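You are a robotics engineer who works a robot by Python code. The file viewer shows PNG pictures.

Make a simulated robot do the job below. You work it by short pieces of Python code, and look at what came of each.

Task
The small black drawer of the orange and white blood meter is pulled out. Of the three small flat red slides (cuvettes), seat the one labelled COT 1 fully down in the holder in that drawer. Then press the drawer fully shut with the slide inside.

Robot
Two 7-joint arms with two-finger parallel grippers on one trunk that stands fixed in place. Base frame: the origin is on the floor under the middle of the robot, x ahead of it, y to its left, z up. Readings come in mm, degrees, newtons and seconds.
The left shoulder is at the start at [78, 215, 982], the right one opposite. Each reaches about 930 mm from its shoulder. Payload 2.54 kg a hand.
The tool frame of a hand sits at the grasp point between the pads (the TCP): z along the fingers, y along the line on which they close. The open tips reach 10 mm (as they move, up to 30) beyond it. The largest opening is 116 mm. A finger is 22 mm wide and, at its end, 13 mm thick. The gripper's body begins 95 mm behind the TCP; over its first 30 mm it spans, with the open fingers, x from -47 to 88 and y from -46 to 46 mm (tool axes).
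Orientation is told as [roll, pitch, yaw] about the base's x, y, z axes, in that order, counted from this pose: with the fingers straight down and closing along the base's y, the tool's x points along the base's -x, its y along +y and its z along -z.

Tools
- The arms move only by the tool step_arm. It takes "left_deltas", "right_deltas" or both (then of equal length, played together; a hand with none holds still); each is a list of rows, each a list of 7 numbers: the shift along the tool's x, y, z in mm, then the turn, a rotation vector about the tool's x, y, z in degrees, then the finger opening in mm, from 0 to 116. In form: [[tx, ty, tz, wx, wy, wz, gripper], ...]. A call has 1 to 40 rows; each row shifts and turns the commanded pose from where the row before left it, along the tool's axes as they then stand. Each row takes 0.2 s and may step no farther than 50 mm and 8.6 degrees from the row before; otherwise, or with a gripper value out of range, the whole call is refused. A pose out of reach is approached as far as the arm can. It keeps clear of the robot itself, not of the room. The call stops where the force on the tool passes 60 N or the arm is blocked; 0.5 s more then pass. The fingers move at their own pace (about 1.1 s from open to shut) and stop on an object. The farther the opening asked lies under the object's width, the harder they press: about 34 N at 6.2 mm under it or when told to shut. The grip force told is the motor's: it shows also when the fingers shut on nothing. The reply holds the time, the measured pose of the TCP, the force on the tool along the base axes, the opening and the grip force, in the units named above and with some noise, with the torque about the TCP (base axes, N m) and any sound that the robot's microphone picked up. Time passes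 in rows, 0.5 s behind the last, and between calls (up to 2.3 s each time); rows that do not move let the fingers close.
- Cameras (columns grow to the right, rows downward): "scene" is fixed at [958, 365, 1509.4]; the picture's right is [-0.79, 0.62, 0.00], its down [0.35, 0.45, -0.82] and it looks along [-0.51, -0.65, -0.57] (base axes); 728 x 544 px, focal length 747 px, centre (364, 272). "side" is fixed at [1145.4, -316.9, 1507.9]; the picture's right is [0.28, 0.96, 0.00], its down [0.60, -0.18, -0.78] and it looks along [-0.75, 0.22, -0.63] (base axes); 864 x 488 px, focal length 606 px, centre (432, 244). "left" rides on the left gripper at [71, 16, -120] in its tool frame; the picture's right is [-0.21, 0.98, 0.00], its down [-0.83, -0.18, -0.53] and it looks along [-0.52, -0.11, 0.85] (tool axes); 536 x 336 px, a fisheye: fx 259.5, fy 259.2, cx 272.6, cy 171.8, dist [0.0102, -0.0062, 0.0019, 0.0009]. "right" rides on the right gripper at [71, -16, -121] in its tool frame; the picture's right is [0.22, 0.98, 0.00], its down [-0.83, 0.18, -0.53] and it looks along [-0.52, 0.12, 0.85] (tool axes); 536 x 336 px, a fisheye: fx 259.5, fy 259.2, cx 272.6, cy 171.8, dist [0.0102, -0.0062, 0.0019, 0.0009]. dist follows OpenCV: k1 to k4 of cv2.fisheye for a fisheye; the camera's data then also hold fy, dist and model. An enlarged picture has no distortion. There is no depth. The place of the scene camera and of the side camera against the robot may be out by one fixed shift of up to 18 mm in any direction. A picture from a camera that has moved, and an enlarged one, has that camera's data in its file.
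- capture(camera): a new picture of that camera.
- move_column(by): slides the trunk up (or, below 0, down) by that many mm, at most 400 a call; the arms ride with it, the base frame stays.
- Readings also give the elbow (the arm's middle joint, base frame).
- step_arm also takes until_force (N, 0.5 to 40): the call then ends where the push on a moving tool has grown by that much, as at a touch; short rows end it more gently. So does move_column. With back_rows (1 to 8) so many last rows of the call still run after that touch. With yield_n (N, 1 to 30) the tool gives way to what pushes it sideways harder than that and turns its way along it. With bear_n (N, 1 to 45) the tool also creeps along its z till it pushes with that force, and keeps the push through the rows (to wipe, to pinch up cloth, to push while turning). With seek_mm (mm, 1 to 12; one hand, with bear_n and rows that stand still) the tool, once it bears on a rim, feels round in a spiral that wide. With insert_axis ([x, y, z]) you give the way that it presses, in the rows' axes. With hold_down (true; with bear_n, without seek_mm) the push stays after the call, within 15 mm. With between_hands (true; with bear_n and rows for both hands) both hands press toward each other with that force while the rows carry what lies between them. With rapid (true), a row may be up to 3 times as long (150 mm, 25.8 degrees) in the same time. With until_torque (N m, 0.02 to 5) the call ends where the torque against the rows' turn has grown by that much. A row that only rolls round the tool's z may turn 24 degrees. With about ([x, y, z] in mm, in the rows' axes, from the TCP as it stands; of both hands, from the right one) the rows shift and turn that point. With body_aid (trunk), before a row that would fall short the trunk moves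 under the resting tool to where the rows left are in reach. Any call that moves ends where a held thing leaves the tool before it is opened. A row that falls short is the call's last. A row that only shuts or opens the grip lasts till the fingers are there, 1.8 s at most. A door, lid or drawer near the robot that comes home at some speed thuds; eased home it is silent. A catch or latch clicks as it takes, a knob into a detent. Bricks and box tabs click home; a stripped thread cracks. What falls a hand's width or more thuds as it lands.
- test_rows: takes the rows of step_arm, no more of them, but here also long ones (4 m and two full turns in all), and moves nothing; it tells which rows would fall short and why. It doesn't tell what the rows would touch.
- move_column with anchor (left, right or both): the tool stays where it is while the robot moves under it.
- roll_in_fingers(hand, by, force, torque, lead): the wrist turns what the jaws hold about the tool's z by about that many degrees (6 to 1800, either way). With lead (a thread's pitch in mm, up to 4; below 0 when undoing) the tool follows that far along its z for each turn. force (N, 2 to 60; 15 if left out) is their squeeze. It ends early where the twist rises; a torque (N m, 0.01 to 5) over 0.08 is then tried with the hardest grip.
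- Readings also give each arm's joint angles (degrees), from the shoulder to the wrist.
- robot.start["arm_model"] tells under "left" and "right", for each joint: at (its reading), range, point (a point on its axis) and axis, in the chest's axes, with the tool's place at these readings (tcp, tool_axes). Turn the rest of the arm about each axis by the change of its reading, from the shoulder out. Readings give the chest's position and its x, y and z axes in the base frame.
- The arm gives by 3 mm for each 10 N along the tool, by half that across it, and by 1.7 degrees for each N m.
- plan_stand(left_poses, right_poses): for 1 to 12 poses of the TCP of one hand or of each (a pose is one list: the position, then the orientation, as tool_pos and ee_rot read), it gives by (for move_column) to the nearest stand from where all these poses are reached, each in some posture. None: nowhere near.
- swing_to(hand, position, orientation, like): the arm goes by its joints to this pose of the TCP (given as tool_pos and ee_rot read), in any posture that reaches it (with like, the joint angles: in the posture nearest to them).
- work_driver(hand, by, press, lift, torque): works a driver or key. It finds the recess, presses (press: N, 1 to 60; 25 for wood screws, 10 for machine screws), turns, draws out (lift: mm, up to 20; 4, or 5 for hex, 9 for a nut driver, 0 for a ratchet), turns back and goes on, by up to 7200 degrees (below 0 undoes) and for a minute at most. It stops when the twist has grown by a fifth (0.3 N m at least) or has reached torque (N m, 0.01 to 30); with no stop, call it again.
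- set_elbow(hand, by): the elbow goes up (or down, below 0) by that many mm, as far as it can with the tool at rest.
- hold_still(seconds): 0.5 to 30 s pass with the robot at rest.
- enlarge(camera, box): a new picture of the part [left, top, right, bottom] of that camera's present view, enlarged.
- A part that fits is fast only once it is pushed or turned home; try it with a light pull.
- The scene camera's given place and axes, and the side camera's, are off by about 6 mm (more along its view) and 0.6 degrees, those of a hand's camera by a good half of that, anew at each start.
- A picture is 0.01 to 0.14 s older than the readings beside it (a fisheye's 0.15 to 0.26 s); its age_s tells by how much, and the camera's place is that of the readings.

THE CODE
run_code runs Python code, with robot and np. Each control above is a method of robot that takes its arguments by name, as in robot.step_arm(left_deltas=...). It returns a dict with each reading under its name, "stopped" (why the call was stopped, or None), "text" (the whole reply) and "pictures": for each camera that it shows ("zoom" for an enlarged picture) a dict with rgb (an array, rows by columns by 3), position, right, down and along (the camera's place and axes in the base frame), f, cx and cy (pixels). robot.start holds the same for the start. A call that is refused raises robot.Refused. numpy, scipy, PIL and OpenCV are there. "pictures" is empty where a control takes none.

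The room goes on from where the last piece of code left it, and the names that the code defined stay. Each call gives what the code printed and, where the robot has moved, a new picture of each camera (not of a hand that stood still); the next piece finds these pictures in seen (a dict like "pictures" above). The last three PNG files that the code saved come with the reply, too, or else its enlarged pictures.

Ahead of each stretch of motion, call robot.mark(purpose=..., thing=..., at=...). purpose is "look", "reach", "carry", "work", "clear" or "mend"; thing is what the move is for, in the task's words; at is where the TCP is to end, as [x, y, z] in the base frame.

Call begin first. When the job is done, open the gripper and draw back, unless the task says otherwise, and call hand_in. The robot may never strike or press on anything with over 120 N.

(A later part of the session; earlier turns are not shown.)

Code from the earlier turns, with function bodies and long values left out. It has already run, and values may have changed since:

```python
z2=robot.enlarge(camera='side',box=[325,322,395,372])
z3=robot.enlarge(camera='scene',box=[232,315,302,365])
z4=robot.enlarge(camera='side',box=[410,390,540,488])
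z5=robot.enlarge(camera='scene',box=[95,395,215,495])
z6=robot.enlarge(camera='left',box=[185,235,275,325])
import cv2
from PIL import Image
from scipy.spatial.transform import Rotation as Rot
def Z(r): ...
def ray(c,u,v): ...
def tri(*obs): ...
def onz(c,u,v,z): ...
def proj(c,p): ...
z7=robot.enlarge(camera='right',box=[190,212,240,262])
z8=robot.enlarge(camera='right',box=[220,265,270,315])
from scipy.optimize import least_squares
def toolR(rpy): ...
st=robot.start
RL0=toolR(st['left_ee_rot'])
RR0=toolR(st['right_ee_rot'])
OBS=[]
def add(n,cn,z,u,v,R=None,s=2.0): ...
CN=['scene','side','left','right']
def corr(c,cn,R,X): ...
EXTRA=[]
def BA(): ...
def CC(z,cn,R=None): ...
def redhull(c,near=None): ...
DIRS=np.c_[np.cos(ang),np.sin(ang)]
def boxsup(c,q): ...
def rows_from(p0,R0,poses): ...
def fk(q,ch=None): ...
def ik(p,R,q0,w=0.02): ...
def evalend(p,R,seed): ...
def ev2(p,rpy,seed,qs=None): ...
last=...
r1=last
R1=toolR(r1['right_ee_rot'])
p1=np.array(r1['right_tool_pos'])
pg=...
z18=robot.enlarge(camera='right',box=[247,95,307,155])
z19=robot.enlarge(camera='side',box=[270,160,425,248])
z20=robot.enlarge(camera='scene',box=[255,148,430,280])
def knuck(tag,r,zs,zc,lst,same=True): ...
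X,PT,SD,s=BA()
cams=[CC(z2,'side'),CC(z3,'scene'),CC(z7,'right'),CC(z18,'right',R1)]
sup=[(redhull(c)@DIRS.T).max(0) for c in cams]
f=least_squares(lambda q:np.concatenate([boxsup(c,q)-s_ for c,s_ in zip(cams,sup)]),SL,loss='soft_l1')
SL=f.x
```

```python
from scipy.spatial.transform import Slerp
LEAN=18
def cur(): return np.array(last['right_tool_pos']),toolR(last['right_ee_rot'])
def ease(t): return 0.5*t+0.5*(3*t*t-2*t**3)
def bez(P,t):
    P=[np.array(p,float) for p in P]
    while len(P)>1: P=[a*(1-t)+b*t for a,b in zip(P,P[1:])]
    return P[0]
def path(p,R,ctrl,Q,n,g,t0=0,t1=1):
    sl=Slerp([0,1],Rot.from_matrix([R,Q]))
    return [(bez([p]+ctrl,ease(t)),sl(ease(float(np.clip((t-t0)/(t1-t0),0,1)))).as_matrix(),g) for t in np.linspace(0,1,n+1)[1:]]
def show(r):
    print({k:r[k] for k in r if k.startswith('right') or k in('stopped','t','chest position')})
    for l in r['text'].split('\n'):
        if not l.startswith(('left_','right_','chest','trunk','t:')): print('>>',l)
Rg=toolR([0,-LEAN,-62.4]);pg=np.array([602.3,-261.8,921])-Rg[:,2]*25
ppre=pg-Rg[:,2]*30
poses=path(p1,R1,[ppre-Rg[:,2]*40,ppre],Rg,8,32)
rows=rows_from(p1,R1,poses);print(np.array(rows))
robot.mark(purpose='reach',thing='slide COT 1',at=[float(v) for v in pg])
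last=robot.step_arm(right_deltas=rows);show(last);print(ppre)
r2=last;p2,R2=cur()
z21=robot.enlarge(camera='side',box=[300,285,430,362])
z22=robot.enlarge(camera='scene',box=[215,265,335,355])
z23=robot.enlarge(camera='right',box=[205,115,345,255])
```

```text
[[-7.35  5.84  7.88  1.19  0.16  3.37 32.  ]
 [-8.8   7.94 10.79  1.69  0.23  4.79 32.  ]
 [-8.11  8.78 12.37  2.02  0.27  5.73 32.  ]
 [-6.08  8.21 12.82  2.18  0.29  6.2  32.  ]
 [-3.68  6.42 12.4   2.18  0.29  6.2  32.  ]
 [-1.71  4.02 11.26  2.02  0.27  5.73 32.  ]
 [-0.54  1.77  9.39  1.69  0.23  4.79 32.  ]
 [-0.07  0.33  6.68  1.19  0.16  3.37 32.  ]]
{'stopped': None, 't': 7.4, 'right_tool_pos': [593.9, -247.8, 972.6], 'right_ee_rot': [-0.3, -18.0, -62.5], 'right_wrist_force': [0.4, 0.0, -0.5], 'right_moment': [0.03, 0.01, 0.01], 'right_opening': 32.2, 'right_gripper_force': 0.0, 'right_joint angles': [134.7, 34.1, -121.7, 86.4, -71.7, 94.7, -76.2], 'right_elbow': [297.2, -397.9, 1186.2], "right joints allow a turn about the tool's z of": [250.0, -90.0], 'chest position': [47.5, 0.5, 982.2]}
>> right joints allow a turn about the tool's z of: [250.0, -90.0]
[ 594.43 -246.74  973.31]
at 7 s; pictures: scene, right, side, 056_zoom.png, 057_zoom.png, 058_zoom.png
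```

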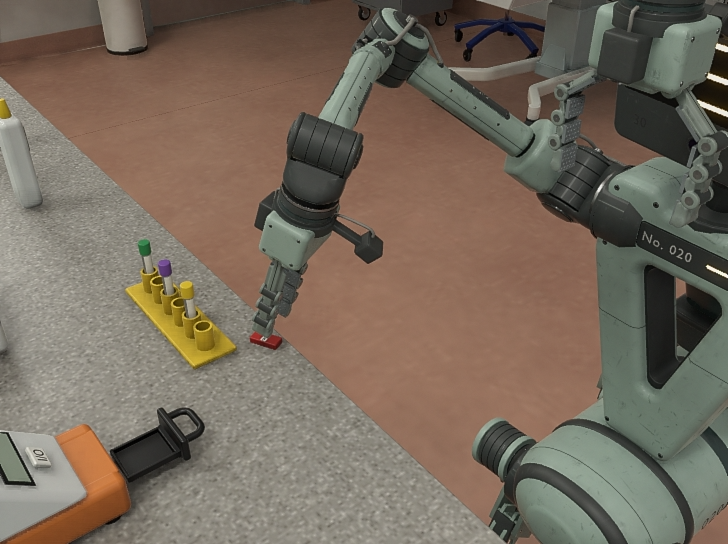

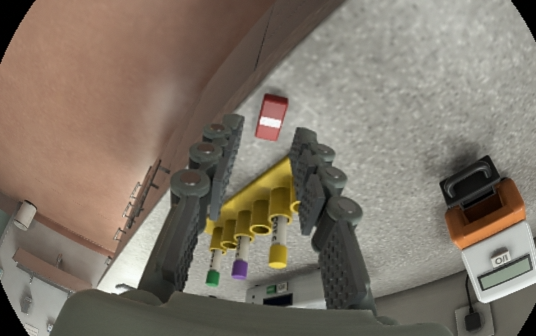

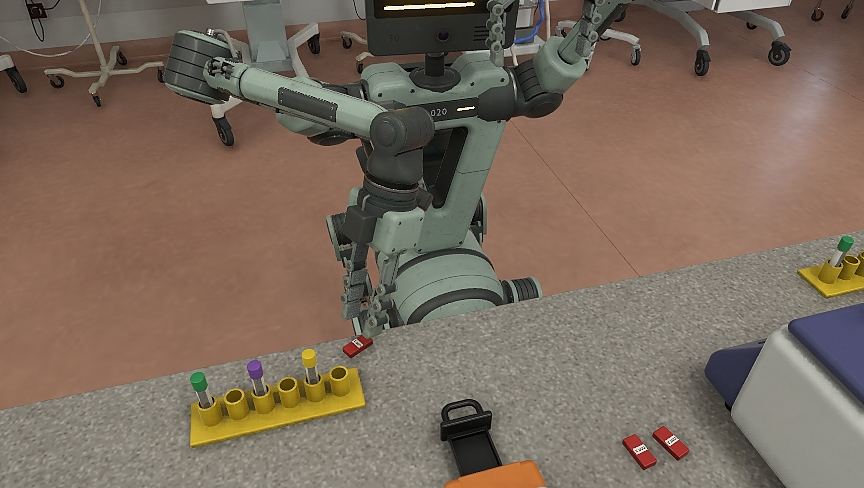

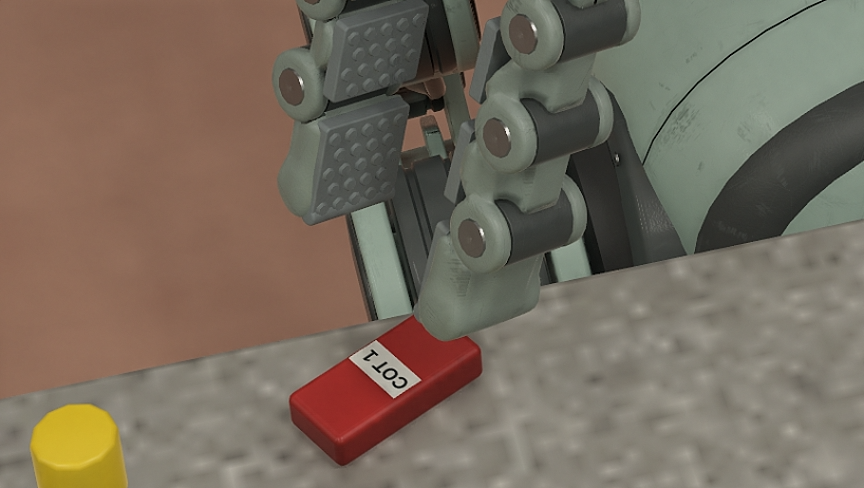

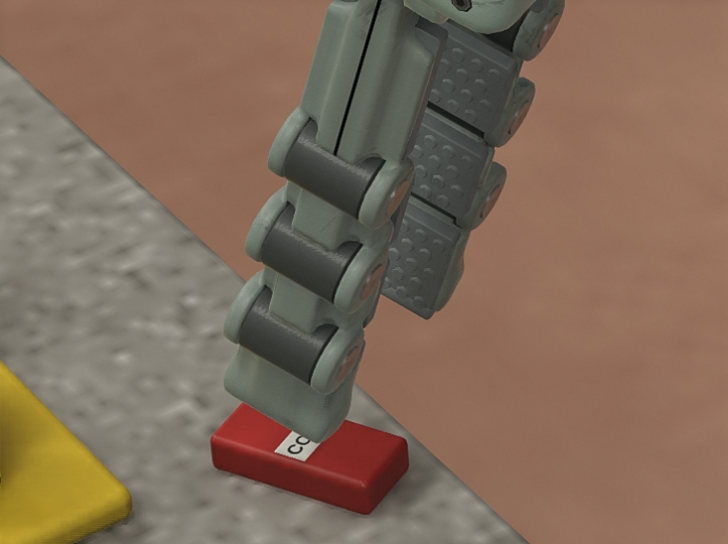

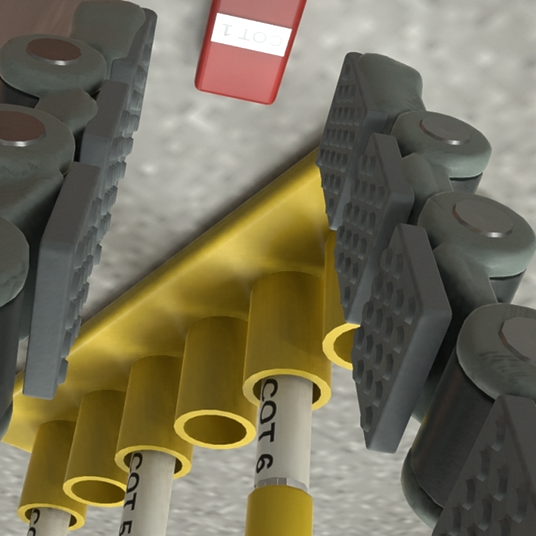

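```python
z24=robot.enlarge(camera='right',box=[215,70,325,180])
for n,uv in [('l1',(284,56)),('l2',(292,28)),('l3',(217,13)),('l4',(211,41))]: add(n,'right',z23,*uv,R=R2,s=2)
KN2=[('side',z21,-1,-1,0,(291,87)),('side',z21,-1,1,0,(471,238)),('side',z21,-1,1,1,(496,138)),('side',z21,-1,1,2,(522,34)),
('scene',z22,1,1,0,(349,364)),('scene',z22,1,1,1,(373,282)),('scene',z22,1,1,2,(400,197)),('scene',z22,1,-1,0,(491,203)),('scene',z22,1,-1,1,(519,118)),('scene',z22,1,-1,2,(548,30)),
('right',z23,1,-1,0,(54,51)),('right',z23,1,1,0,(446,129)),('right',z23,1,1,1,(483,217))]
INIT={f'b{s_}{i}':p2+R2@np.array([0,s_*29,-3-24*i]) for s_ in(-1,1) for i in range(3)}
def f2(pts,X):
    o=[]
    for cn,z,sx,s_,i,uv in KN2:
        o+=list((proj(corr(Z(z),cn,R2 if cn=='right' else np.eye(3),X),pts[f'b{s_}{i}']+sx*12.5*R2[:,0])-uv)/2)
    for i in range(3):
        a=R2.T@(pts[f'b-1{i}']-p2);b=R2.T@(pts[f'b1{i}']-p2);o+=[(a[1]+b[1])/2/.7,a[0]/.7,b[0]/.7,(a[2]-b[2])/.5]
    return o
EXTRA.append(f2)
import inspect
def BA():
    names=sorted({o[0] for o in OBS})
    p0=[tri(*[(o[2],o[3],o[4]) for o in OBS if o[0]==n])[0] for n in names]+list(INIT.values());names+=list(INIT)
    def res(X):
        pts=dict(zip(names,X[27:].reshape(-1,3)));r=[];cache={}
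        for n,cn,c,u,v,R,s in OBS:
            if id(c) not in cache: cache[id(c)]=corr(c,cn,R,X)
            r+=list((proj(cache[id(c)],pts[n])-[u,v])/s)
        r+=list(X[:3]/9)
        for i in range(4):
            r+=list(X[3+6*i:6+6*i]/(4.5 if i<2 else 2));r+=list(X[6+6*i:9+6*i]/(0.4 if i<2 else 0.25))
        for i in range(3):
            a=RR0.T@(pts[f'km{i}']-st['right_tool_pos']);b=RR0.T@(pts[f'kp{i}']-st['right_tool_pos']);c=RL0.T@(pts[f'Lm{i}']-st['left_tool_pos'])
            r+=[(a[1]+b[1])/2/1,(a[0]+12.5)/1,(b[0]+12.5)/1,(a[2]-b[2])/0.7,(a[0]-b[0])/.7]+list((c-a)/1.5)
        zl=np.mean([pts[k][2] for k in['l1','l2','l3','l4']])
        r+=[(pts['c2'][2]-zl)/.3,(pts['c3'][2]-zl)/.3,(pts['h6'][2]-pts['h4'][2])/.5,(pts['rb_r'][2]-pts['rf_r'][2])/.5,(pts['rb_l'][2]-pts['rf_l'][2])/.5]
        for f in EXTRA: r+=list(f(pts,X))
        return np.array(r)
    s=least_squares(res,np.r_[X[:27],np.ravel(p0)],loss='soft_l1',max_nfev=40)
    cov=np.linalg.inv(s.jac.T@s.jac);sd=np.sqrt(np.diag(cov))
    return s.x,dict(zip(names,s.x[27:].reshape(-1,3))),dict(zip(names,sd[27:].reshape(-1,3))),s
X,PT,SD,s=BA()
print(s.cost,X[:3],X[3:27].reshape(4,6),np.abs(s.fun).max())
for n in ['l1','l2','l3','l4','rb_l','rb_r','rf_l','rf_r','fl_r']: print(n,PT[n],SD[n])
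for i in range(3): print(R2.T@(PT[f'b-1{i}']-p2),R2.T@(PT[f'b1{i}']-p2),R1.T@(PT[f'ap{i}']-p1))
p,e=tri((CC(z21,'side'),393,199),(CC(z22,'scene'),430,318));print('pad corner',R2.T@(p-p2),p,e)
cams=[CC(z2,'side'),CC(z3,'scene'),CC(z7,'right'),CC(z18,'right',R1)]
f=least_squares(lambda q:np.concatenate([boxsup(c,q)-s_ for c,s_ in zip(cams,sup)]),SL,loss='soft_l1')
print(f.x,np.abs(f.fun).mean());SL=f.x;print('slide in tool',R2.T@(SL[:3]-p2))
```

```text
56.41727368500419 [-0.2   3.5  10.18] [[ 0.56  9.24 -1.25  0.31 -0.01 -0.29]
 [ 0.73 -5.77  3.    0.11 -0.13  0.04]
 [-0.44 -1.61 -0.85  0.46 -0.18  0.1 ]
 [-2.47  5.32  0.53  0.05 -0.11  0.01]] 5.1788255590395424
l1 [ 614.54 -261.15  919.36] [0.69 0.56 1.46]
l2 [ 611.15 -254.93  919.23] [0.68 0.57 1.47]
l3 [ 597.86 -261.82  919.24] [0.69 0.56 1.47]
l4 [ 601.16 -268.12  919.36] [0.7  0.55 1.46]
rb_l [ 833.85 -149.61  932.25] [0.96 0.93 1.52]
rb_r [ 833.6  -189.15  932.48] [0.95 0.91 1.52]
rf_l [ 783.21 -149.81  932.28] [0.9  0.74 1.5 ]
rf_r [ 783.11 -189.58  932.48] [0.89 0.75 1.51]
fl_r [ 783.16 -187.79  927.79] [2.61 1.12 1.93]
[ -0.13 -26.29   1.79] [-0.17 31.45  1.63] [-13.37  71.94 -17.72]
[ -0.45 -26.94 -22.18] [ -0.18  32.07 -22.36] [-13.29  72.54 -41.68]
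[ -0.67 -27.85 -46.23] [ -0.18  32.25 -46.42] [-13.3   73.11 -65.98]
pad corner [ 10.77 -14.46  28.82] [ 580.31 -253.34  941.94] [0.3, 0.3]
[ 606.42 -261.48  914.72  -62.8    37.75   17.6     9.02    1.72] 2.994549503196647
slide in tool [ 0.85  5.1  60.56]
at 7 s; pictures: 060_zoom.png
```

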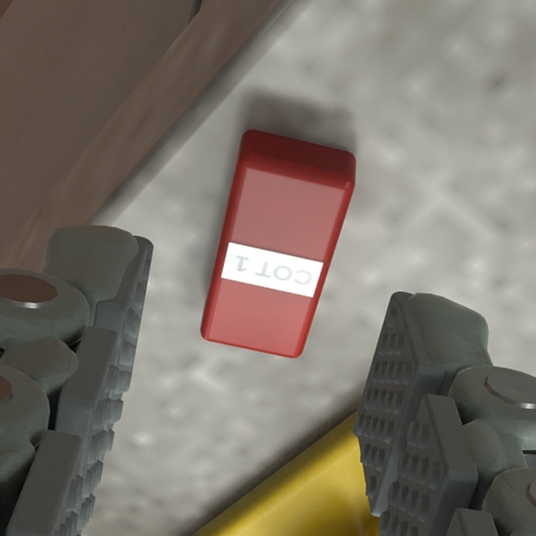

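```python
POSE={'L0':(np.array(st['left_tool_pos']),RL0),'R0':(np.array(st['right_tool_pos']),RR0),'R1':(p1,R1),'R2':(p2,R2)}
def posekey(cn,R):
    if cn in('scene','side'): return None
    return [k for k,v in POSE.items() if v[1] is R][0]
WOBS=[(n,cn,c,u,v,posekey(cn,R),s_) for n,cn,c,u,v,R,s_ in OBS if n[:2] not in('km','kp','Lm','am','ap') and n not in 'ABCD']
WOBS+=[(n,'right',Z(z24),*uv,'R2',2) for n,uv in [('l1',(314,297)),('l2',(324,263)),('l3',(229,242)),('l4',(221,278))]]
KOBS=[] # cam name, cam, campose, handpose, shape, sx, sy, i, uv
for n,cn,c,u,v,R,s_ in OBS:
    if n[:2] in('km','kp','Lm','am','ap'): KOBS.append((cn,c,None,{'k':'R0','L':'L0','a':'R1'}[n[0]],'open',-1,1 if n[1]=='p' else -1,int(n[2]),(u,v)))
for cn,z,sx,sy,i,uv in KN2: KOBS.append((cn,Z(z),'R2' if cn=='right' else None,'R2','32',sx,sy,i,uv))
def rv(v): return cv2.Rodrigues(np.radians(np.array(v,float)))[0]
def hp(k,V):
    p,R=POSE[k];return p+V['dp'+k],rv(V['dr'+k])@R
def cam(c,cn,k,V):
    d={a:c[a] for a in c}
    M=np.c_[c['right'],c['down'],c['along']]
    if k is None: pos=c['position']+V['sh']+V['cp'+cn];M=rv(V['cr'+cn])@M
    else:
        p,R=POSE[k];q,Q=hp(k,V);pos=q+Q@(R.T@(c['position']-p)+V['cp'+cn]);M=Q@rv(V['cr'+cn])@R.T@M
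    d['position']=pos;d['right'],d['down'],d['along']=M.T;return d
V={}
def BA2():
    global V
    pri={'sh':9}
    for cn in CN: pri['cp'+cn]=4.5 if cn in('scene','side') else 2;pri['cr'+cn]=.4 if cn in('scene','side') else .25
    for k in POSE: pri['dp'+k]=2.;pri['dr'+k]=.3
    I={k:np.zeros(3) for k in pri}
    for n in {o[0] for o in WOBS}: I[n]=tri(*[(o[2],o[3],o[4]) for o in WOBS if o[0]==n])[0]
    for o in KOBS: I[f'K{o[4]}{o[7]}']=np.array([12.5,70 if o[4]=='open' else 25,(-20 if o[4]=='open' else 0)-24*o[7]])
    keys=list(I);x0=np.concatenate([V.get(k,I[k]) for k in keys])
    def res(x):
        W=dict(zip(keys,x.reshape(-1,3)));r=[W[k]/pri[k] for k in pri];ca={}
        for n,cn,c,u,v,k,s_ in WOBS:
            if id(c) not in ca: ca[id(c)]=cam(c,cn,k,W)
            r.append((proj(ca[id(c)],W[n])-[u,v])/s_)
        H={k:hp(k,W) for k in POSE}
        for cn,c,k,h,sh,sx,sy,i,uv in KOBS:
            if id(c) not in ca: ca[id(c)]=cam(c,cn,k,W)
            r.append((proj(ca[id(c)],H[h][0]+H[h][1]@(W[f'K{sh}{i}']*[sx,sy,1]))-uv)/1.5)
        zl=np.mean([W[k][2] for k in['l1','l2','l3','l4']])
        r.append([(W['c2'][2]-zl)/.3,(W['c3'][2]-zl)/.3,(W['h6'][2]-W['h4'][2])/.5,(W['rb_r'][2]-W['rf_r'][2])/.5,(W['rb_l'][2]-W['rf_l'][2])/.5])
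        return np.concatenate(r)
    s=least_squares(res,x0,method='lm');V=dict(zip(keys,s.x.reshape(-1,3)));print('cost',s.cost,np.abs(s.fun).max())
    for k in keys:
        if k in pri or k[0]=='K' or k[:2] in('rb','rf','fl','l1'): print(k,V[k])
BA2()
cams=[cam(Z(z2),'side',None,V),cam(Z(z3),'scene',None,V),cam(Z(z7),'right','R0',V),cam(Z(z18),'right','R1',V)]
f=least_squares(lambda q:np.concatenate([boxsup(c,q)-s_ for c,s_ in zip(cams,sup)]),SL,loss='soft_l1')
q2,Q2=hp('R2',V)
print(f.x,np.abs(f.fun).mean());SL=f.x;print('slide in tool',Q2.T@(SL[:3]-q2))
def rpyof(R): return Rot.from_matrix(R@np.diag([-1,1,-1.])).as_euler('xyz',degrees=True)
print(rpyof(Q2))
p,e=tri((cam(Z(z21),'side',None,V),393,199),(cam(Z(z22),'scene',None,V),430,318),(cam(Z(z24),'right','R2',V),150,240));print('pad corner',Q2.T@(p-q2),p,e)
```

```text
cost 17.13559586008357 1.9785617811075074
sh [-4.44  3.5   8.18]
cpscene [-1.18  5.95 -1.32]
crscene [ 0.31  0.1  -0.08]
cpside [ 0.07 -5.08  3.37]
crside [ 0.13 -0.06  0.11]
cpleft [-0.12 -1.4  -0.38]
crleft [ 0.24 -0.07  0.14]
cpright [-3.96  2.17  0.3 ]
crright [-0.19  0.11 -0.15]
dpL0 [ 0.71 -0.93 -0.22]
drL0 [-0.23 -0.12 -0.15]
dpR0 [ 0.38 -0.36 -0.4 ]
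drR0 [-0.03 -0.19  0.04]
dpR1 [-1.2   0.91 -0.52]
drR1 [ 0.09  0.29 -0.06]
dpR2 [0.33 0.21 0.73]
drR2 [0.1  0.08 0.14]
fl_r [ 780.68 -188.8   929.59]
l1 [ 612.04 -261.34  922.02]
rb_l [ 829.48 -149.79  934.43]
rb_r [ 829.36 -189.15  934.58]
rf_r [ 779.21 -189.83  934.53]
rf_l [ 779.21 -150.27  934.39]
Kopen0 [ 13.83  70.28 -20.22]
Kopen1 [ 13.87  70.83 -44.14]
Kopen2 [ 13.89  71.45 -68.18]
K320 [12.21 28.53 -0.08]
K321 [ 12.16  29.04 -23.89]
K322 [ 12.19  29.6  -48.05]
[ 603.77 -261.73  917.2   -62.57   37.43   17.58    8.68    1.65] 0.7627338817460074
slide in tool [ 1.09  2.22 58.62]
[ -0.32 -17.87 -62.36]
pad corner [ 10.82 -16.68  26.59] [ 578.31 -253.48  944.79] [0.3, 0.4, 0.1]
at 7 s; pictures: none, as the robot has not moved
```

```python
Rg=toolR([0,-LEAN,-62.55]);u=Rg[:,0]*[1,1,0];u/=np.linalg.norm(u)
CT=np.array([11,0,27.])
pg=SL[:3]+6.5*u+[0,0,SL[6]/2-5.7]-Rg@CT
poses=path(q2,Q2,[pg-Rg[:,2]*15,pg],Rg,5,32)
rows=rows_from(q2,Q2,poses)+[[0,0,0,0,0,0,14]];print(np.array(rows),pg)
robot.mark(purpose='reach',thing='slide COT 1',at=[float(v) for v in pg])
last=robot.step_arm(right_deltas=rows);show(last)
r3=last;p3,R3=cur()
z25=robot.enlarge(camera='side',box=[300,295,430,372])
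z26=robot.enlarge(camera='scene',box=[210,275,330,365])
z27=robot.enlarge(camera='right',box=[215,70,325,180])
```

```text
[[-0.9   0.57  4.81 -0.04 -0.02  0.03 32.  ]
 [-1.06  0.67  7.02 -0.06 -0.03  0.04 32.  ]
 [-0.8   0.5   7.66 -0.07 -0.03  0.05 32.  ]
 [-0.38  0.24  6.83 -0.06 -0.03  0.04 32.  ]
 [-0.07  0.05  4.58 -0.04 -0.02  0.03 32.  ]
 [ 0.    0.    0.    0.    0.    0.   14.  ]] [ 601.75 -257.84  944.92]
{'stopped': None, 't': 9.5, 'right_tool_pos': [602.2, -258.1, 944.5], 'right_ee_rot': [0.0, -18.5, -62.5], 'right_wrist_force': [-0.5, 0.0, 0.5], 'right_moment': [0.0, 0.03, 0.02], 'right_opening': 17.9, 'right_gripper_force': 18.5, 'right_joint angles': [133.3, 35.3, -123.9, 88.3, -73.7, 91.1, -75.7], 'right_elbow': [298.3, -404.9, 1179.6], "right joints allow a turn about the tool's z of": [250.0, -90.0], 'chest position': [47.6, 0.6, 982.2]}
>> right joints allow a turn about the tool's z of: [250.0, -90.0]
at 10 s; pictures: scene, right, side, 062_zoom.png, 063_zoom.png, 064_zoom.png
```

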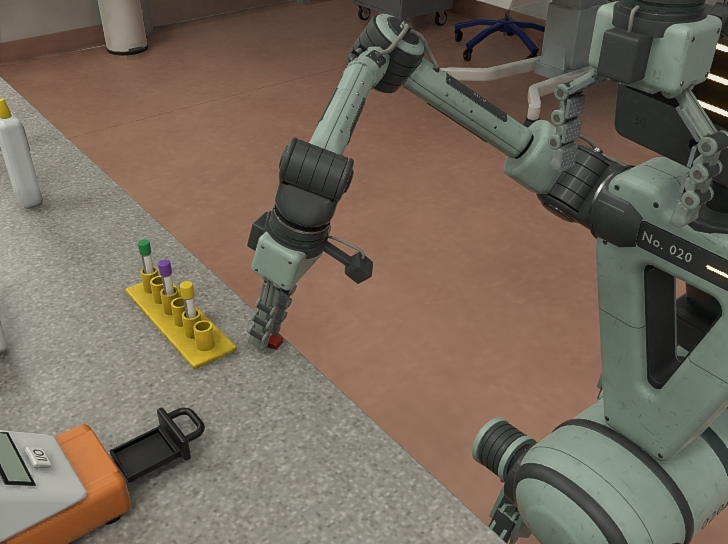

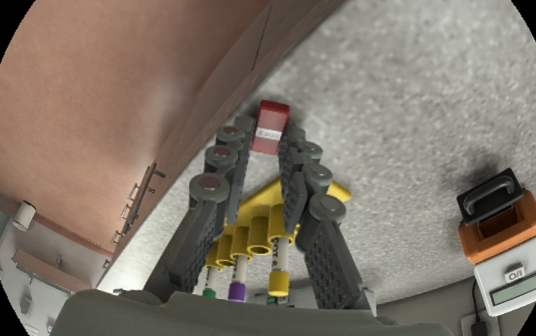

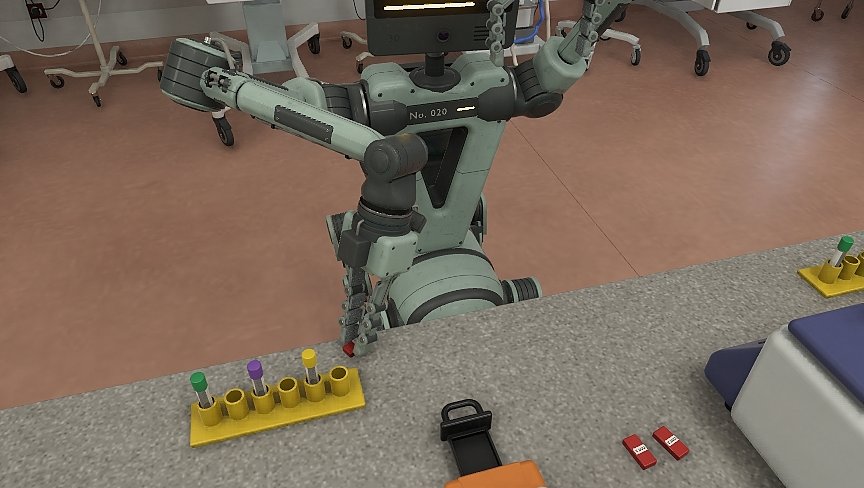

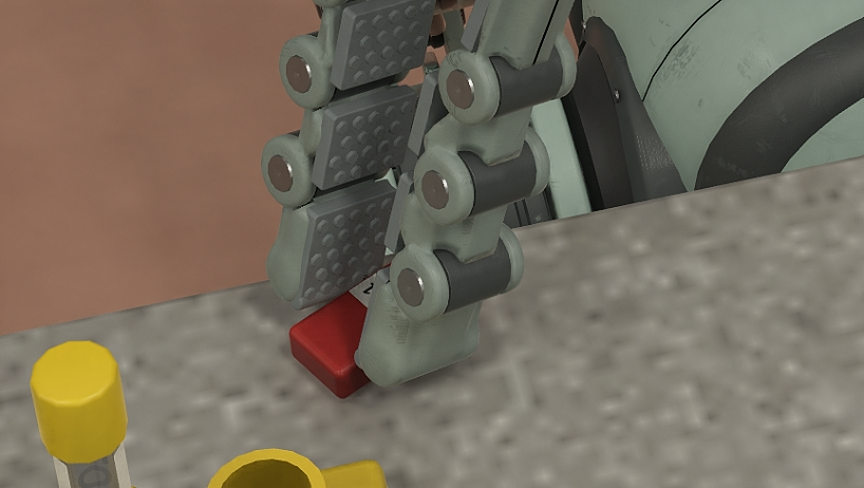

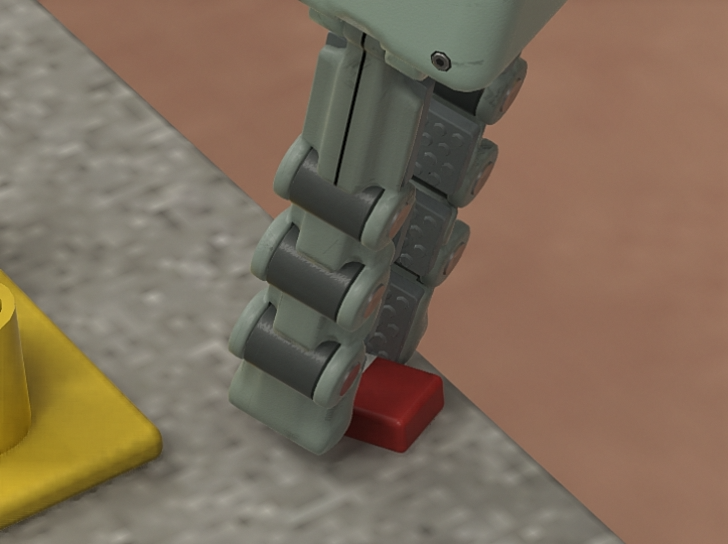

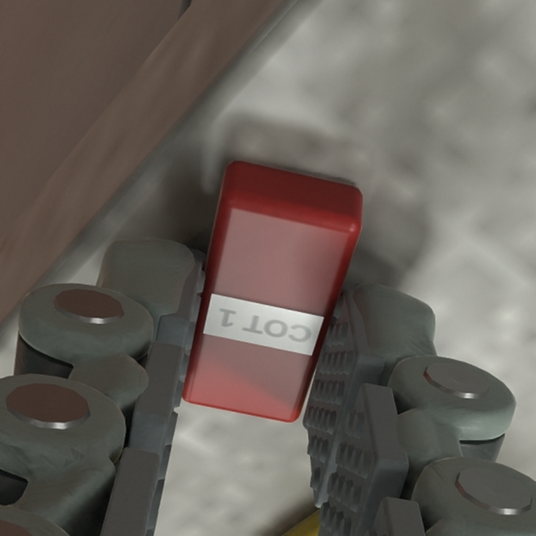

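```python
q3=p3+V['dpR2'];Q3=rv(V['drR2'])@R3
SinT=Q3.T@(SL[:3]-q3);print('slide in tool',SinT);SinT[1]=0
TC=np.mean([V[k] for k in('rb_l','rb_r','rf_l','rf_r')],0);print(TC)
Rp=rv([0,0,0.4-rpyof(Q3)[2]])@Q3
s0=q3+Q3@SinT;s1=np.array([TC[0]-1,TC[1],951])
sp=path(s0,Q3,[s0+[0,3,85],s1+[-12,0,75],s1],Rp,16,14,t0=0.08,t1=0.88)
print(np.array([a for a,_,_ in sp]))
rows=rows_from(q3,Q3,[(a-B@SinT,B,g) for a,B,g in sp])
t=robot.test_rows(right_deltas=rows)['text'];print(t)
if 'every row' in t:
    robot.mark(purpose='carry',thing='slide COT 1',at=[float(v) for v in np.array([TC[0],TC[1],934])-Rp@SinT])
    last=robot.step_arm(right_deltas=rows);show(last);print(s1-Rp@SinT-V['dpR2'])
    r4=last;p4,R4=cur()
    z28=robot.enlarge(camera='side',box=[395,388,555,488])
    z29=robot.enlarge(camera='scene',box=[80,380,230,495])
    z30=robot.enlarge(camera='right',box=[200,50,345,195])
```

```text
slide in tool [ 5.06 -0.67 27.86]
[ 804.31 -169.76  934.48]
[[ 605.11 -260.75  926.35]
 [ 608.11 -258.96  937.3 ]
 [ 614.35 -255.61  949.17]
 [ 624.47 -250.45  961.1 ]
 [ 638.63 -243.44  972.25]
 [ 656.44 -234.8   981.86]
 [ 677.08 -224.94  989.3 ]
 [ 699.34 -214.47  994.1 ]
 [ 721.82 -204.04  995.99]
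 [ 743.1  -194.35  994.91]
 [ 761.92 -185.95  991.04]
 [ 777.38 -179.27  984.79]
 [ 789.   -174.49  976.78]
 [ 796.8  -171.53  967.83]
 [ 801.29 -170.11  958.89]
 [ 803.31 -169.76  951.  ]]
every row is in reach
{'stopped': None, 't': 13.1, 'right_tool_pos': [800.1, -169.9, 979.8], 'right_ee_rot': [-0.1, -18.5, 0.1], 'right_wrist_force': [0.9, 0.7, 0.3], 'right_moment': [-0.02, 0.03, 0.02], 'right_opening': 17.9, 'right_gripper_force': 18.8, 'right_joint angles': [112.2, 6.8, -108.5, 22.5, -71.9, 86.7, -165.4], 'right_elbow': [405.7, -234.2, 1109.1], "right joints allow a turn about the tool's z of": [340.0, 0.0], 'chest position': [48.2, -0.3, 983.5]}
>> right joints allow a turn about the tool's z of: [340.0, 0.0]
[ 799.   -169.99  978.3 ]
at 13 s; pictures: scene, right, side, 068_zoom.png, 069_zoom.png, 070_zoom.png
```

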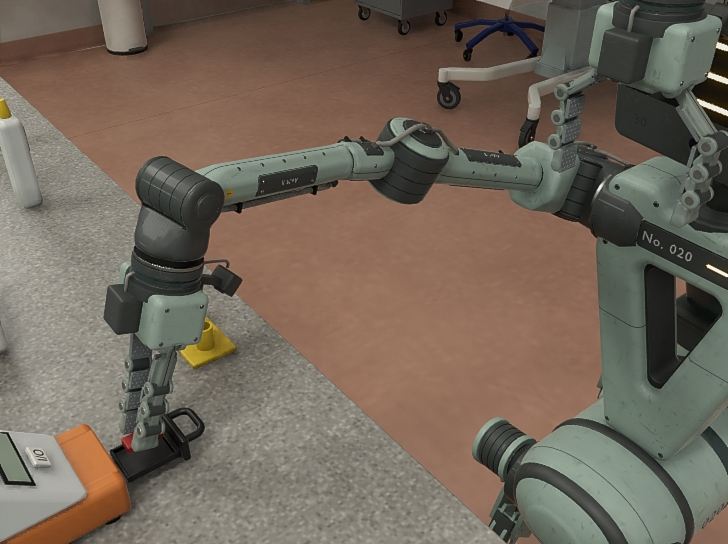

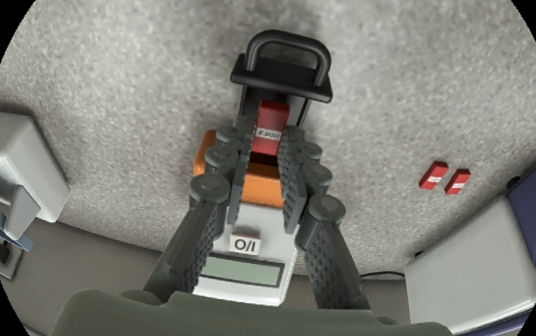

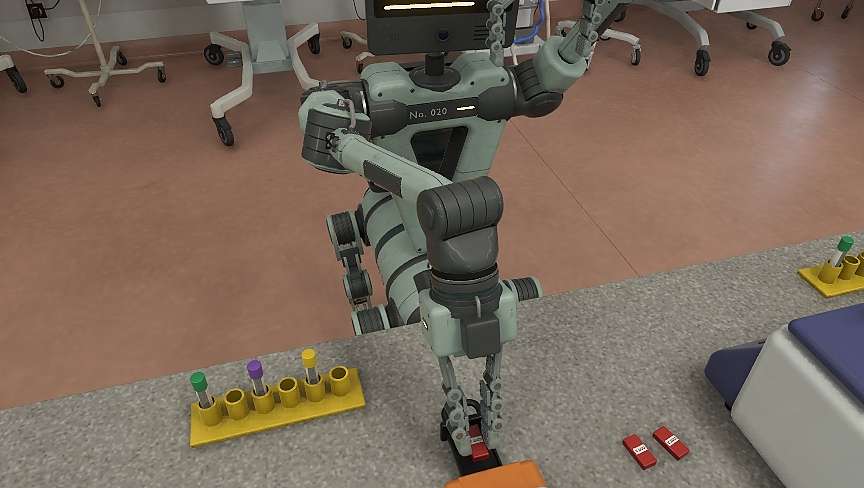

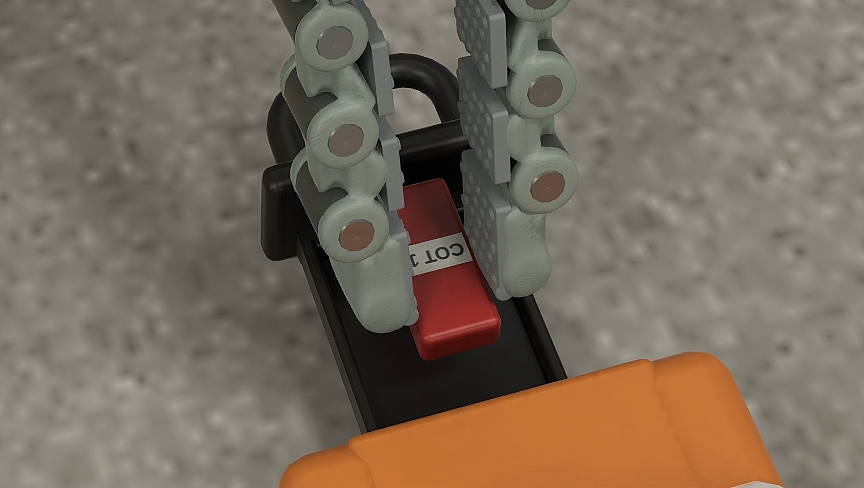

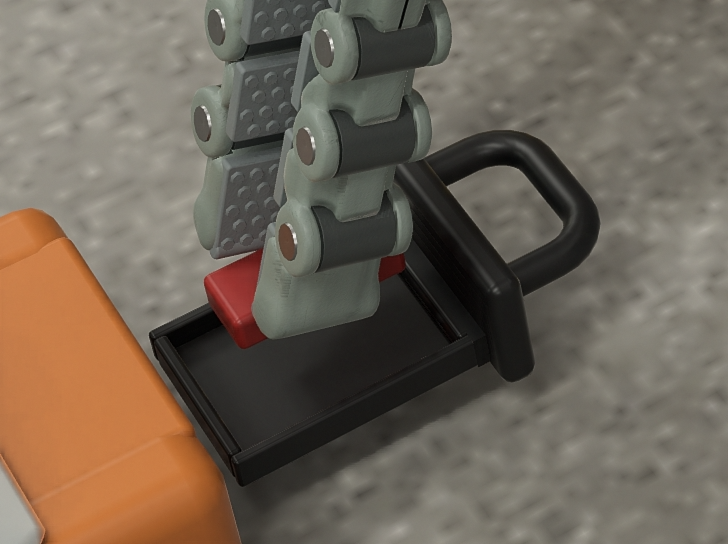

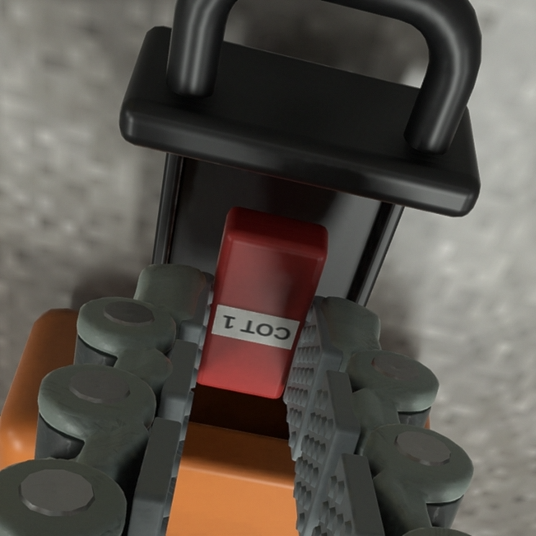

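```python
cs,cc=cam(Z(z28),'side',None,V),cam(Z(z29),'scene',None,V)
K={}
for n,a,b in [('m0',(356,235),(203,122)),('m1',(345,140),(217,25)),('p0',(547,186),(289,241)),('p1',(545,90),(306,146))]:
    K[n],e=tri((cs,*a),(cc,*b));print(n,K[n],e)
mid=(K['m0']+K['p0'])/2;Q4=rv(V['drR2'])@R4
q4=mid-Q4@np.array([-12.3,0,-0.1]);print('tcp seen',q4,'read',p4)
print('slide',q4+Q4@SinT,'tray',TC)
for a,b in [((498,321),(241,319)),((422,337),(206,279))]: print('slide corner',tri((cs,*a),(cc,*b)))
POSE['R4']=(p4,R4);V['dpR4']=q4-p4;V['drR4']=V['drR2']
ch=cam(Z(z30),'right','R4',V)
ims=[]
for c in (ch,cs,cc):
    im=(255*(c['rgb']/255.)**.55).astype(np.uint8);im=cv2.resize(im,None,fx=1.5,fy=1.5,interpolation=cv2.INTER_CUBIC)
    pts=np.array([proj(c,V[k]) for k in('rb_l','rb_r','rf_r','rf_l')])*1.5
    cv2.polylines(im,[np.int32(pts*16)],True,(0,255,0),1,cv2.LINE_AA,4);ims.append(im)
for i,im in enumerate(ims): Image.fromarray(im).save(f'o{i}.png')
```

```text
m0 [ 810.37 -192.17  984.25] [0.0, 0.0]
m1 [ 802.77 -192.78 1007.  ] [0.0, 0.0]
p0 [ 810.26 -149.92  984.06] [0.0, 0.0]
p1 [ 802.85 -149.2  1006.95] [0.1, 0.1]
tcp seen [ 798.68 -171.08  980.17] read [ 800.1 -169.9  979.8]
slide [ 802.68 -171.06  952.14] tray [ 804.31 -169.76  934.48]
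slide corner (array([ 820.34, -163.08,  955.8 ]), [0.6, 0.6])
slide corner (array([ 820.27, -179.49,  955.05]), [0.6, 0.6])
at 13 s; pictures: o0.png, o1.png, o2.png
```

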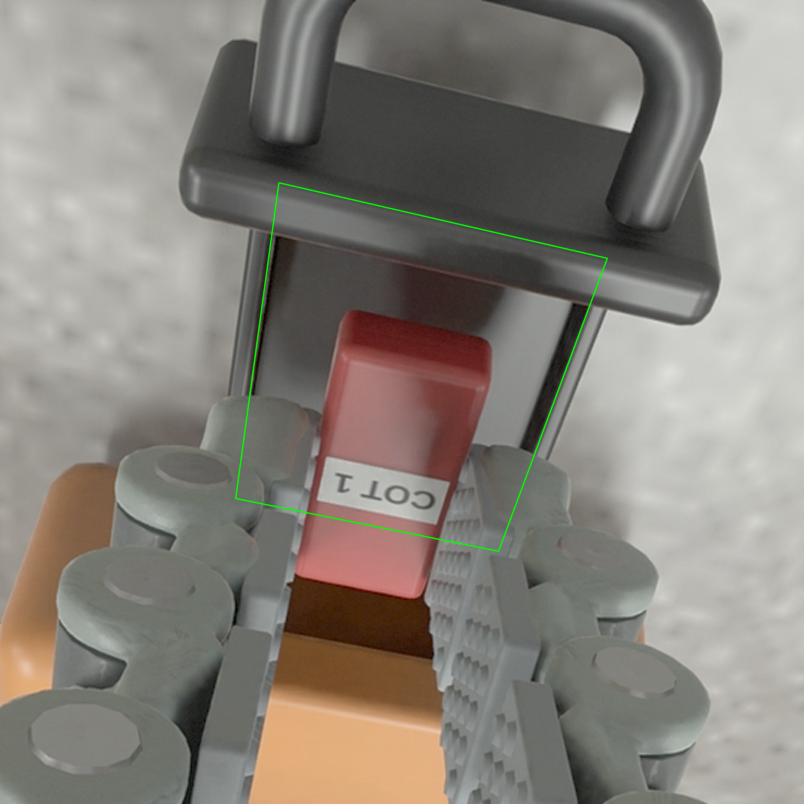

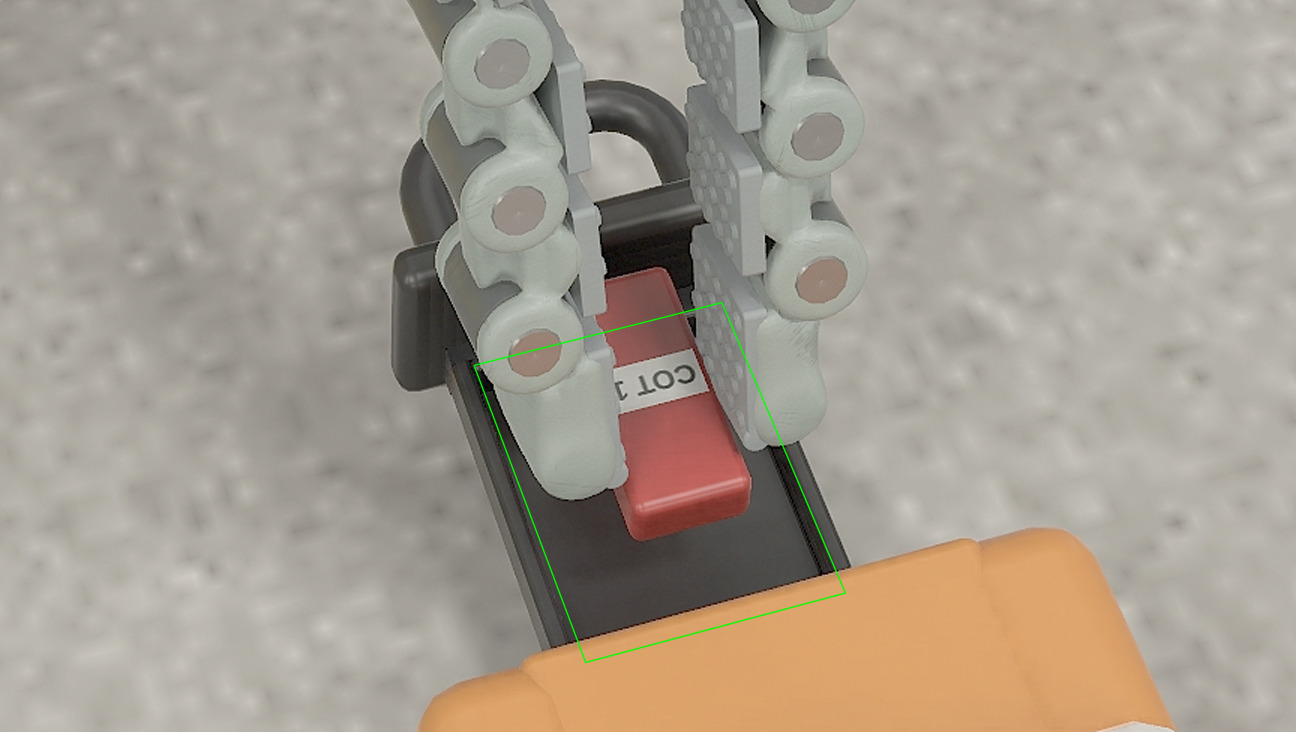

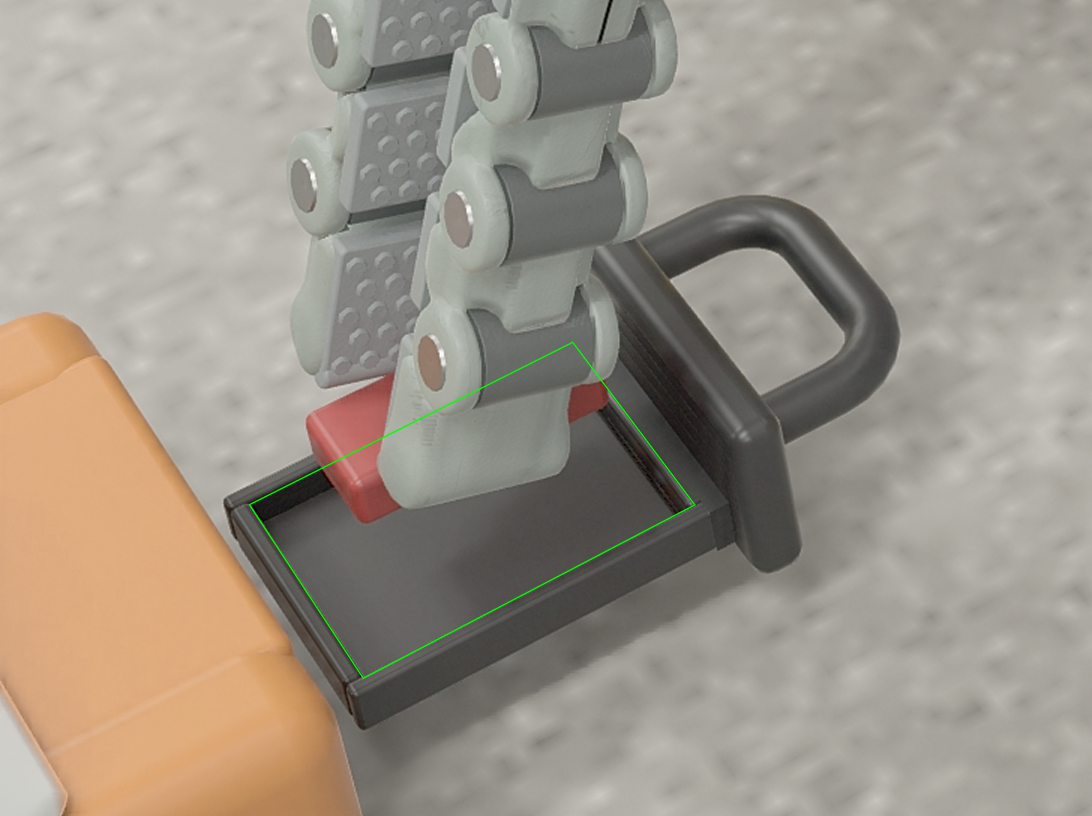

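```python
dz=np.cumsum([5,5,3,1.5,1,1,1,1,.8,.8]);fr=[.5,.9]+[1]*8
poses=[(q4+[1.5*a,1.2*a,-d],Q4,14) for a,d in zip(fr,dz)]
rows=rows_from(q4,Q4,poses)
robot.mark(purpose='carry',thing='slide COT 1',at=[float(v) for v in p4+[1.5,1.2,-18.2]])
last=robot.step_arm(right_deltas=rows,until_force=3);show(last)
r5=last;p5,R5=cur();print(p5-p4)
z31=robot.enlarge(camera='side',box=[395,388,555,488])
z32=robot.enlarge(camera='scene',box=[95,395,215,495])
z33=robot.enlarge(camera='right',box=[200,50,345,195])
```

```text
{'stopped': "stopped in row 10 (right hand): the force on the tool changed by as much as was asked; the commanded pose now lies on the row's line, as far along as the tool got", 't': 15.8, 'right_tool_pos': [800.3, -169.9, 960.9], 'right_ee_rot': [-0.1, -18.5, 0.1], 'right_wrist_force': [-0.8, -0.4, 0.1], 'right_moment': [-0.02, -0.02, 0.01], 'right_opening': 17.9, 'right_gripper_force': 18.4, 'right_joint angles': [111.6, 9.0, -108.6, 27.5, -72.5, 84.4, -162.9], 'right_elbow': [405.9, -249.4, 1103.2], "right joints allow a turn about the tool's z of": [340.0, -10.0], 'chest position': [48.2, -0.4, 983.4]}
>> right joints allow a turn about the tool's z of: [340.0, -10.0]
>> stopped in row 10 (right hand): the force on the tool changed by as much as was asked; the commanded pose now lies on the row's line, as far along as the tool got
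[  0.2   0.  -18.9]
at 16 s; pictures: scene, right, side, 073_zoom.png, 074_zoom.png, 075_zoom.png
```

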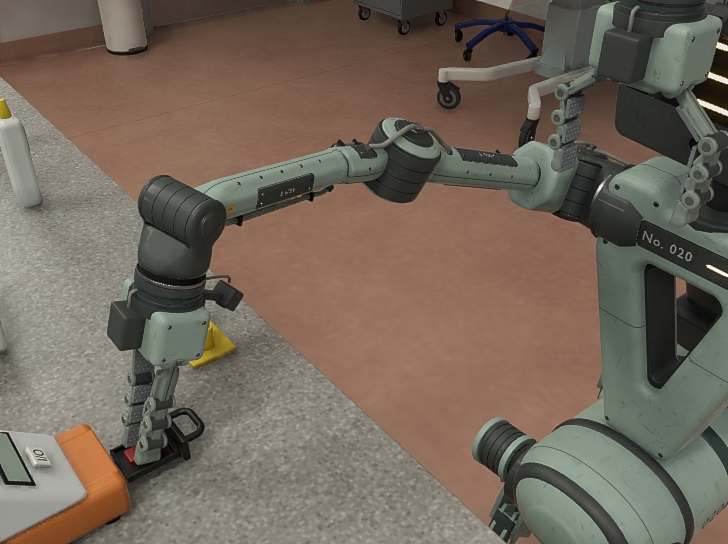

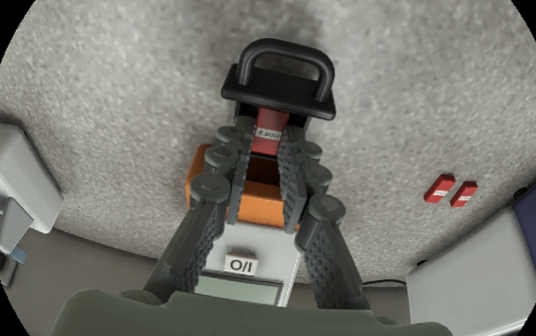

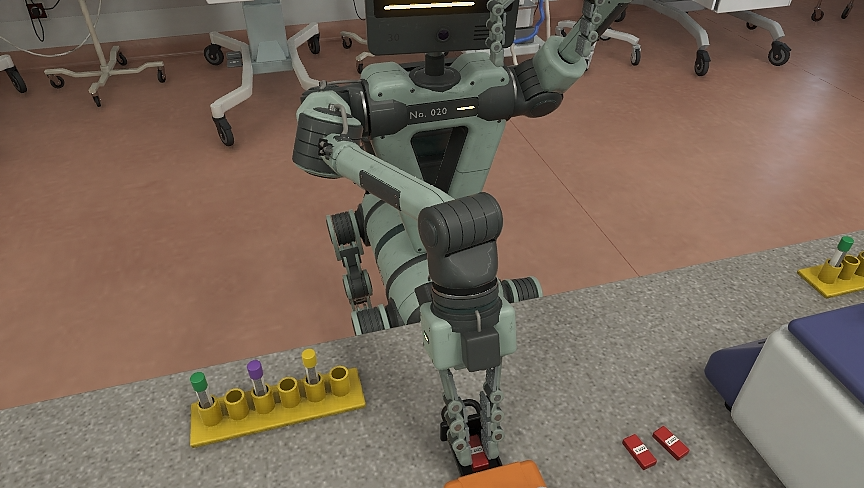

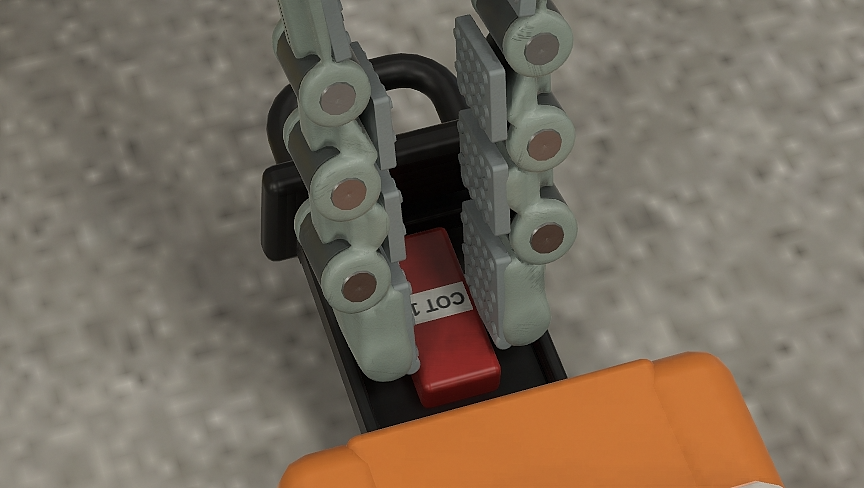

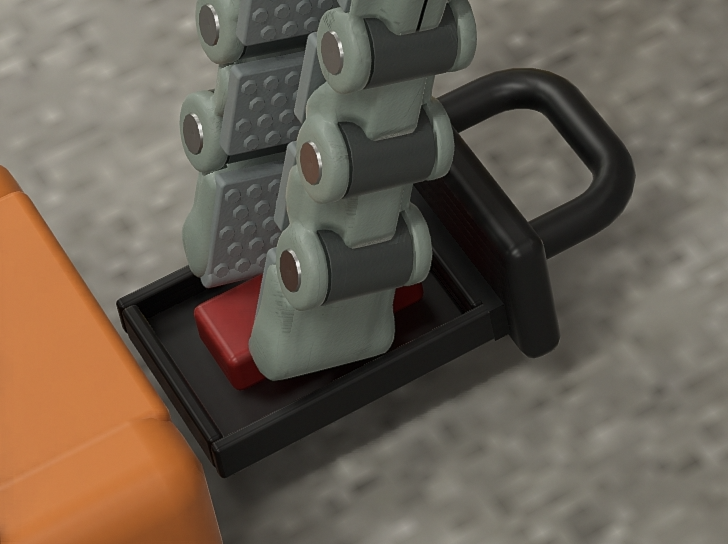

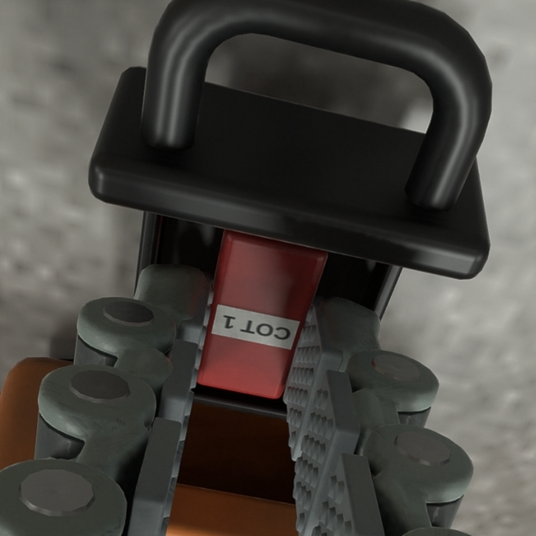

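```python
cs,cc=cam(Z(z31),'side',None,V),cam(Z(z32),'scene',None,V)
for n,a,b in [('m0',(359,286),(192,133)),('m1',(348,193),(207,20)),('p0',(546,238),(291,270)),('p1',(544,145),(310,162))]:
    K[n],e=tri((cs,*a),(cc,*b));print(n,K[n],e)
mid=(K['m0']+K['p0'])/2;Q5=rv(V['drR2'])@R5
q5=mid-Q5@np.array([-12.3,0,-0.1]);print('tcp seen',q5,'read',p5)
print('slide',q5+Q5@SinT,'tray',TC,'floor',V['fl_r'],'corner',q5+Q5@CT)
c4,c5,c6,c8=cam(Z(z4),'side',None,V),cam(Z(z5),'scene',None,V),cam(Z(z6),'left','L0',V),cam(Z(z8),'right','R0',V)
print('plate',tri((c4,268,168),(c5,390,75)),tri((c4,508,110),(c5,527,245)))
print('orange top l',tri((c4,655,357),(c5,168,416),(c6,497/1.5,345/1.5)))
print('orange top r',tri((c4,348,437),(c5,22,192),(c6,311/1.5,372/1.5)))
print('handle',tri((c4,356,68),(c5,588,130),(c6,320/1.5,120/1.5),(c8,290,225)))
POSE['R5']=(p5,R5);V['dpR5']=q5-p5;V['drR5']=V['drR2']
c33=cam(Z(z33),'right','R5',V)
print('handle2',tri((c4,356,68),(c5,588,130),(c33,338,20)))
```

```text
m0 [ 811.47 -191.25  966.74] [0.1, 0.1]
m1 [ 803.98 -192.05  990.12] [0.1, 0.1]
p0 [ 811.25 -149.2   966.36] [0.0, 0.0]
p1 [ 803.93 -148.59  989.37] [0.0, 0.0]
tcp seen [ 799.72 -170.27  962.57] read [ 800.3 -169.9  960.9]
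slide [ 803.72 -170.25  934.54] tray [ 804.31 -169.76  934.48] floor [ 780.68 -188.8   929.59] corner [ 797.81 -170.27  933.48]
plate (array([ 771.06, -197.83,  951.99]), [0.5, 0.5]) (array([ 770.81, -142.11,  951.81]), [0.1, 0.1])
orange top l (array([ 841.44, -136.41,  961.9 ]), [0.9, 1.0, 1.0])
orange top r (array([ 841.47, -201.81,  962.7 ]), [1.2, 1.1, 1.2])
handle (array([ 745.36, -169.42,  942.85]), [0.8, 0.4, 1.8, 2.0])
handle2 (array([ 745.83, -169.9 ,  943.97]), [0.8, 1.0, 1.7])
at 16 s; pictures: none, as the robot has not moved
```

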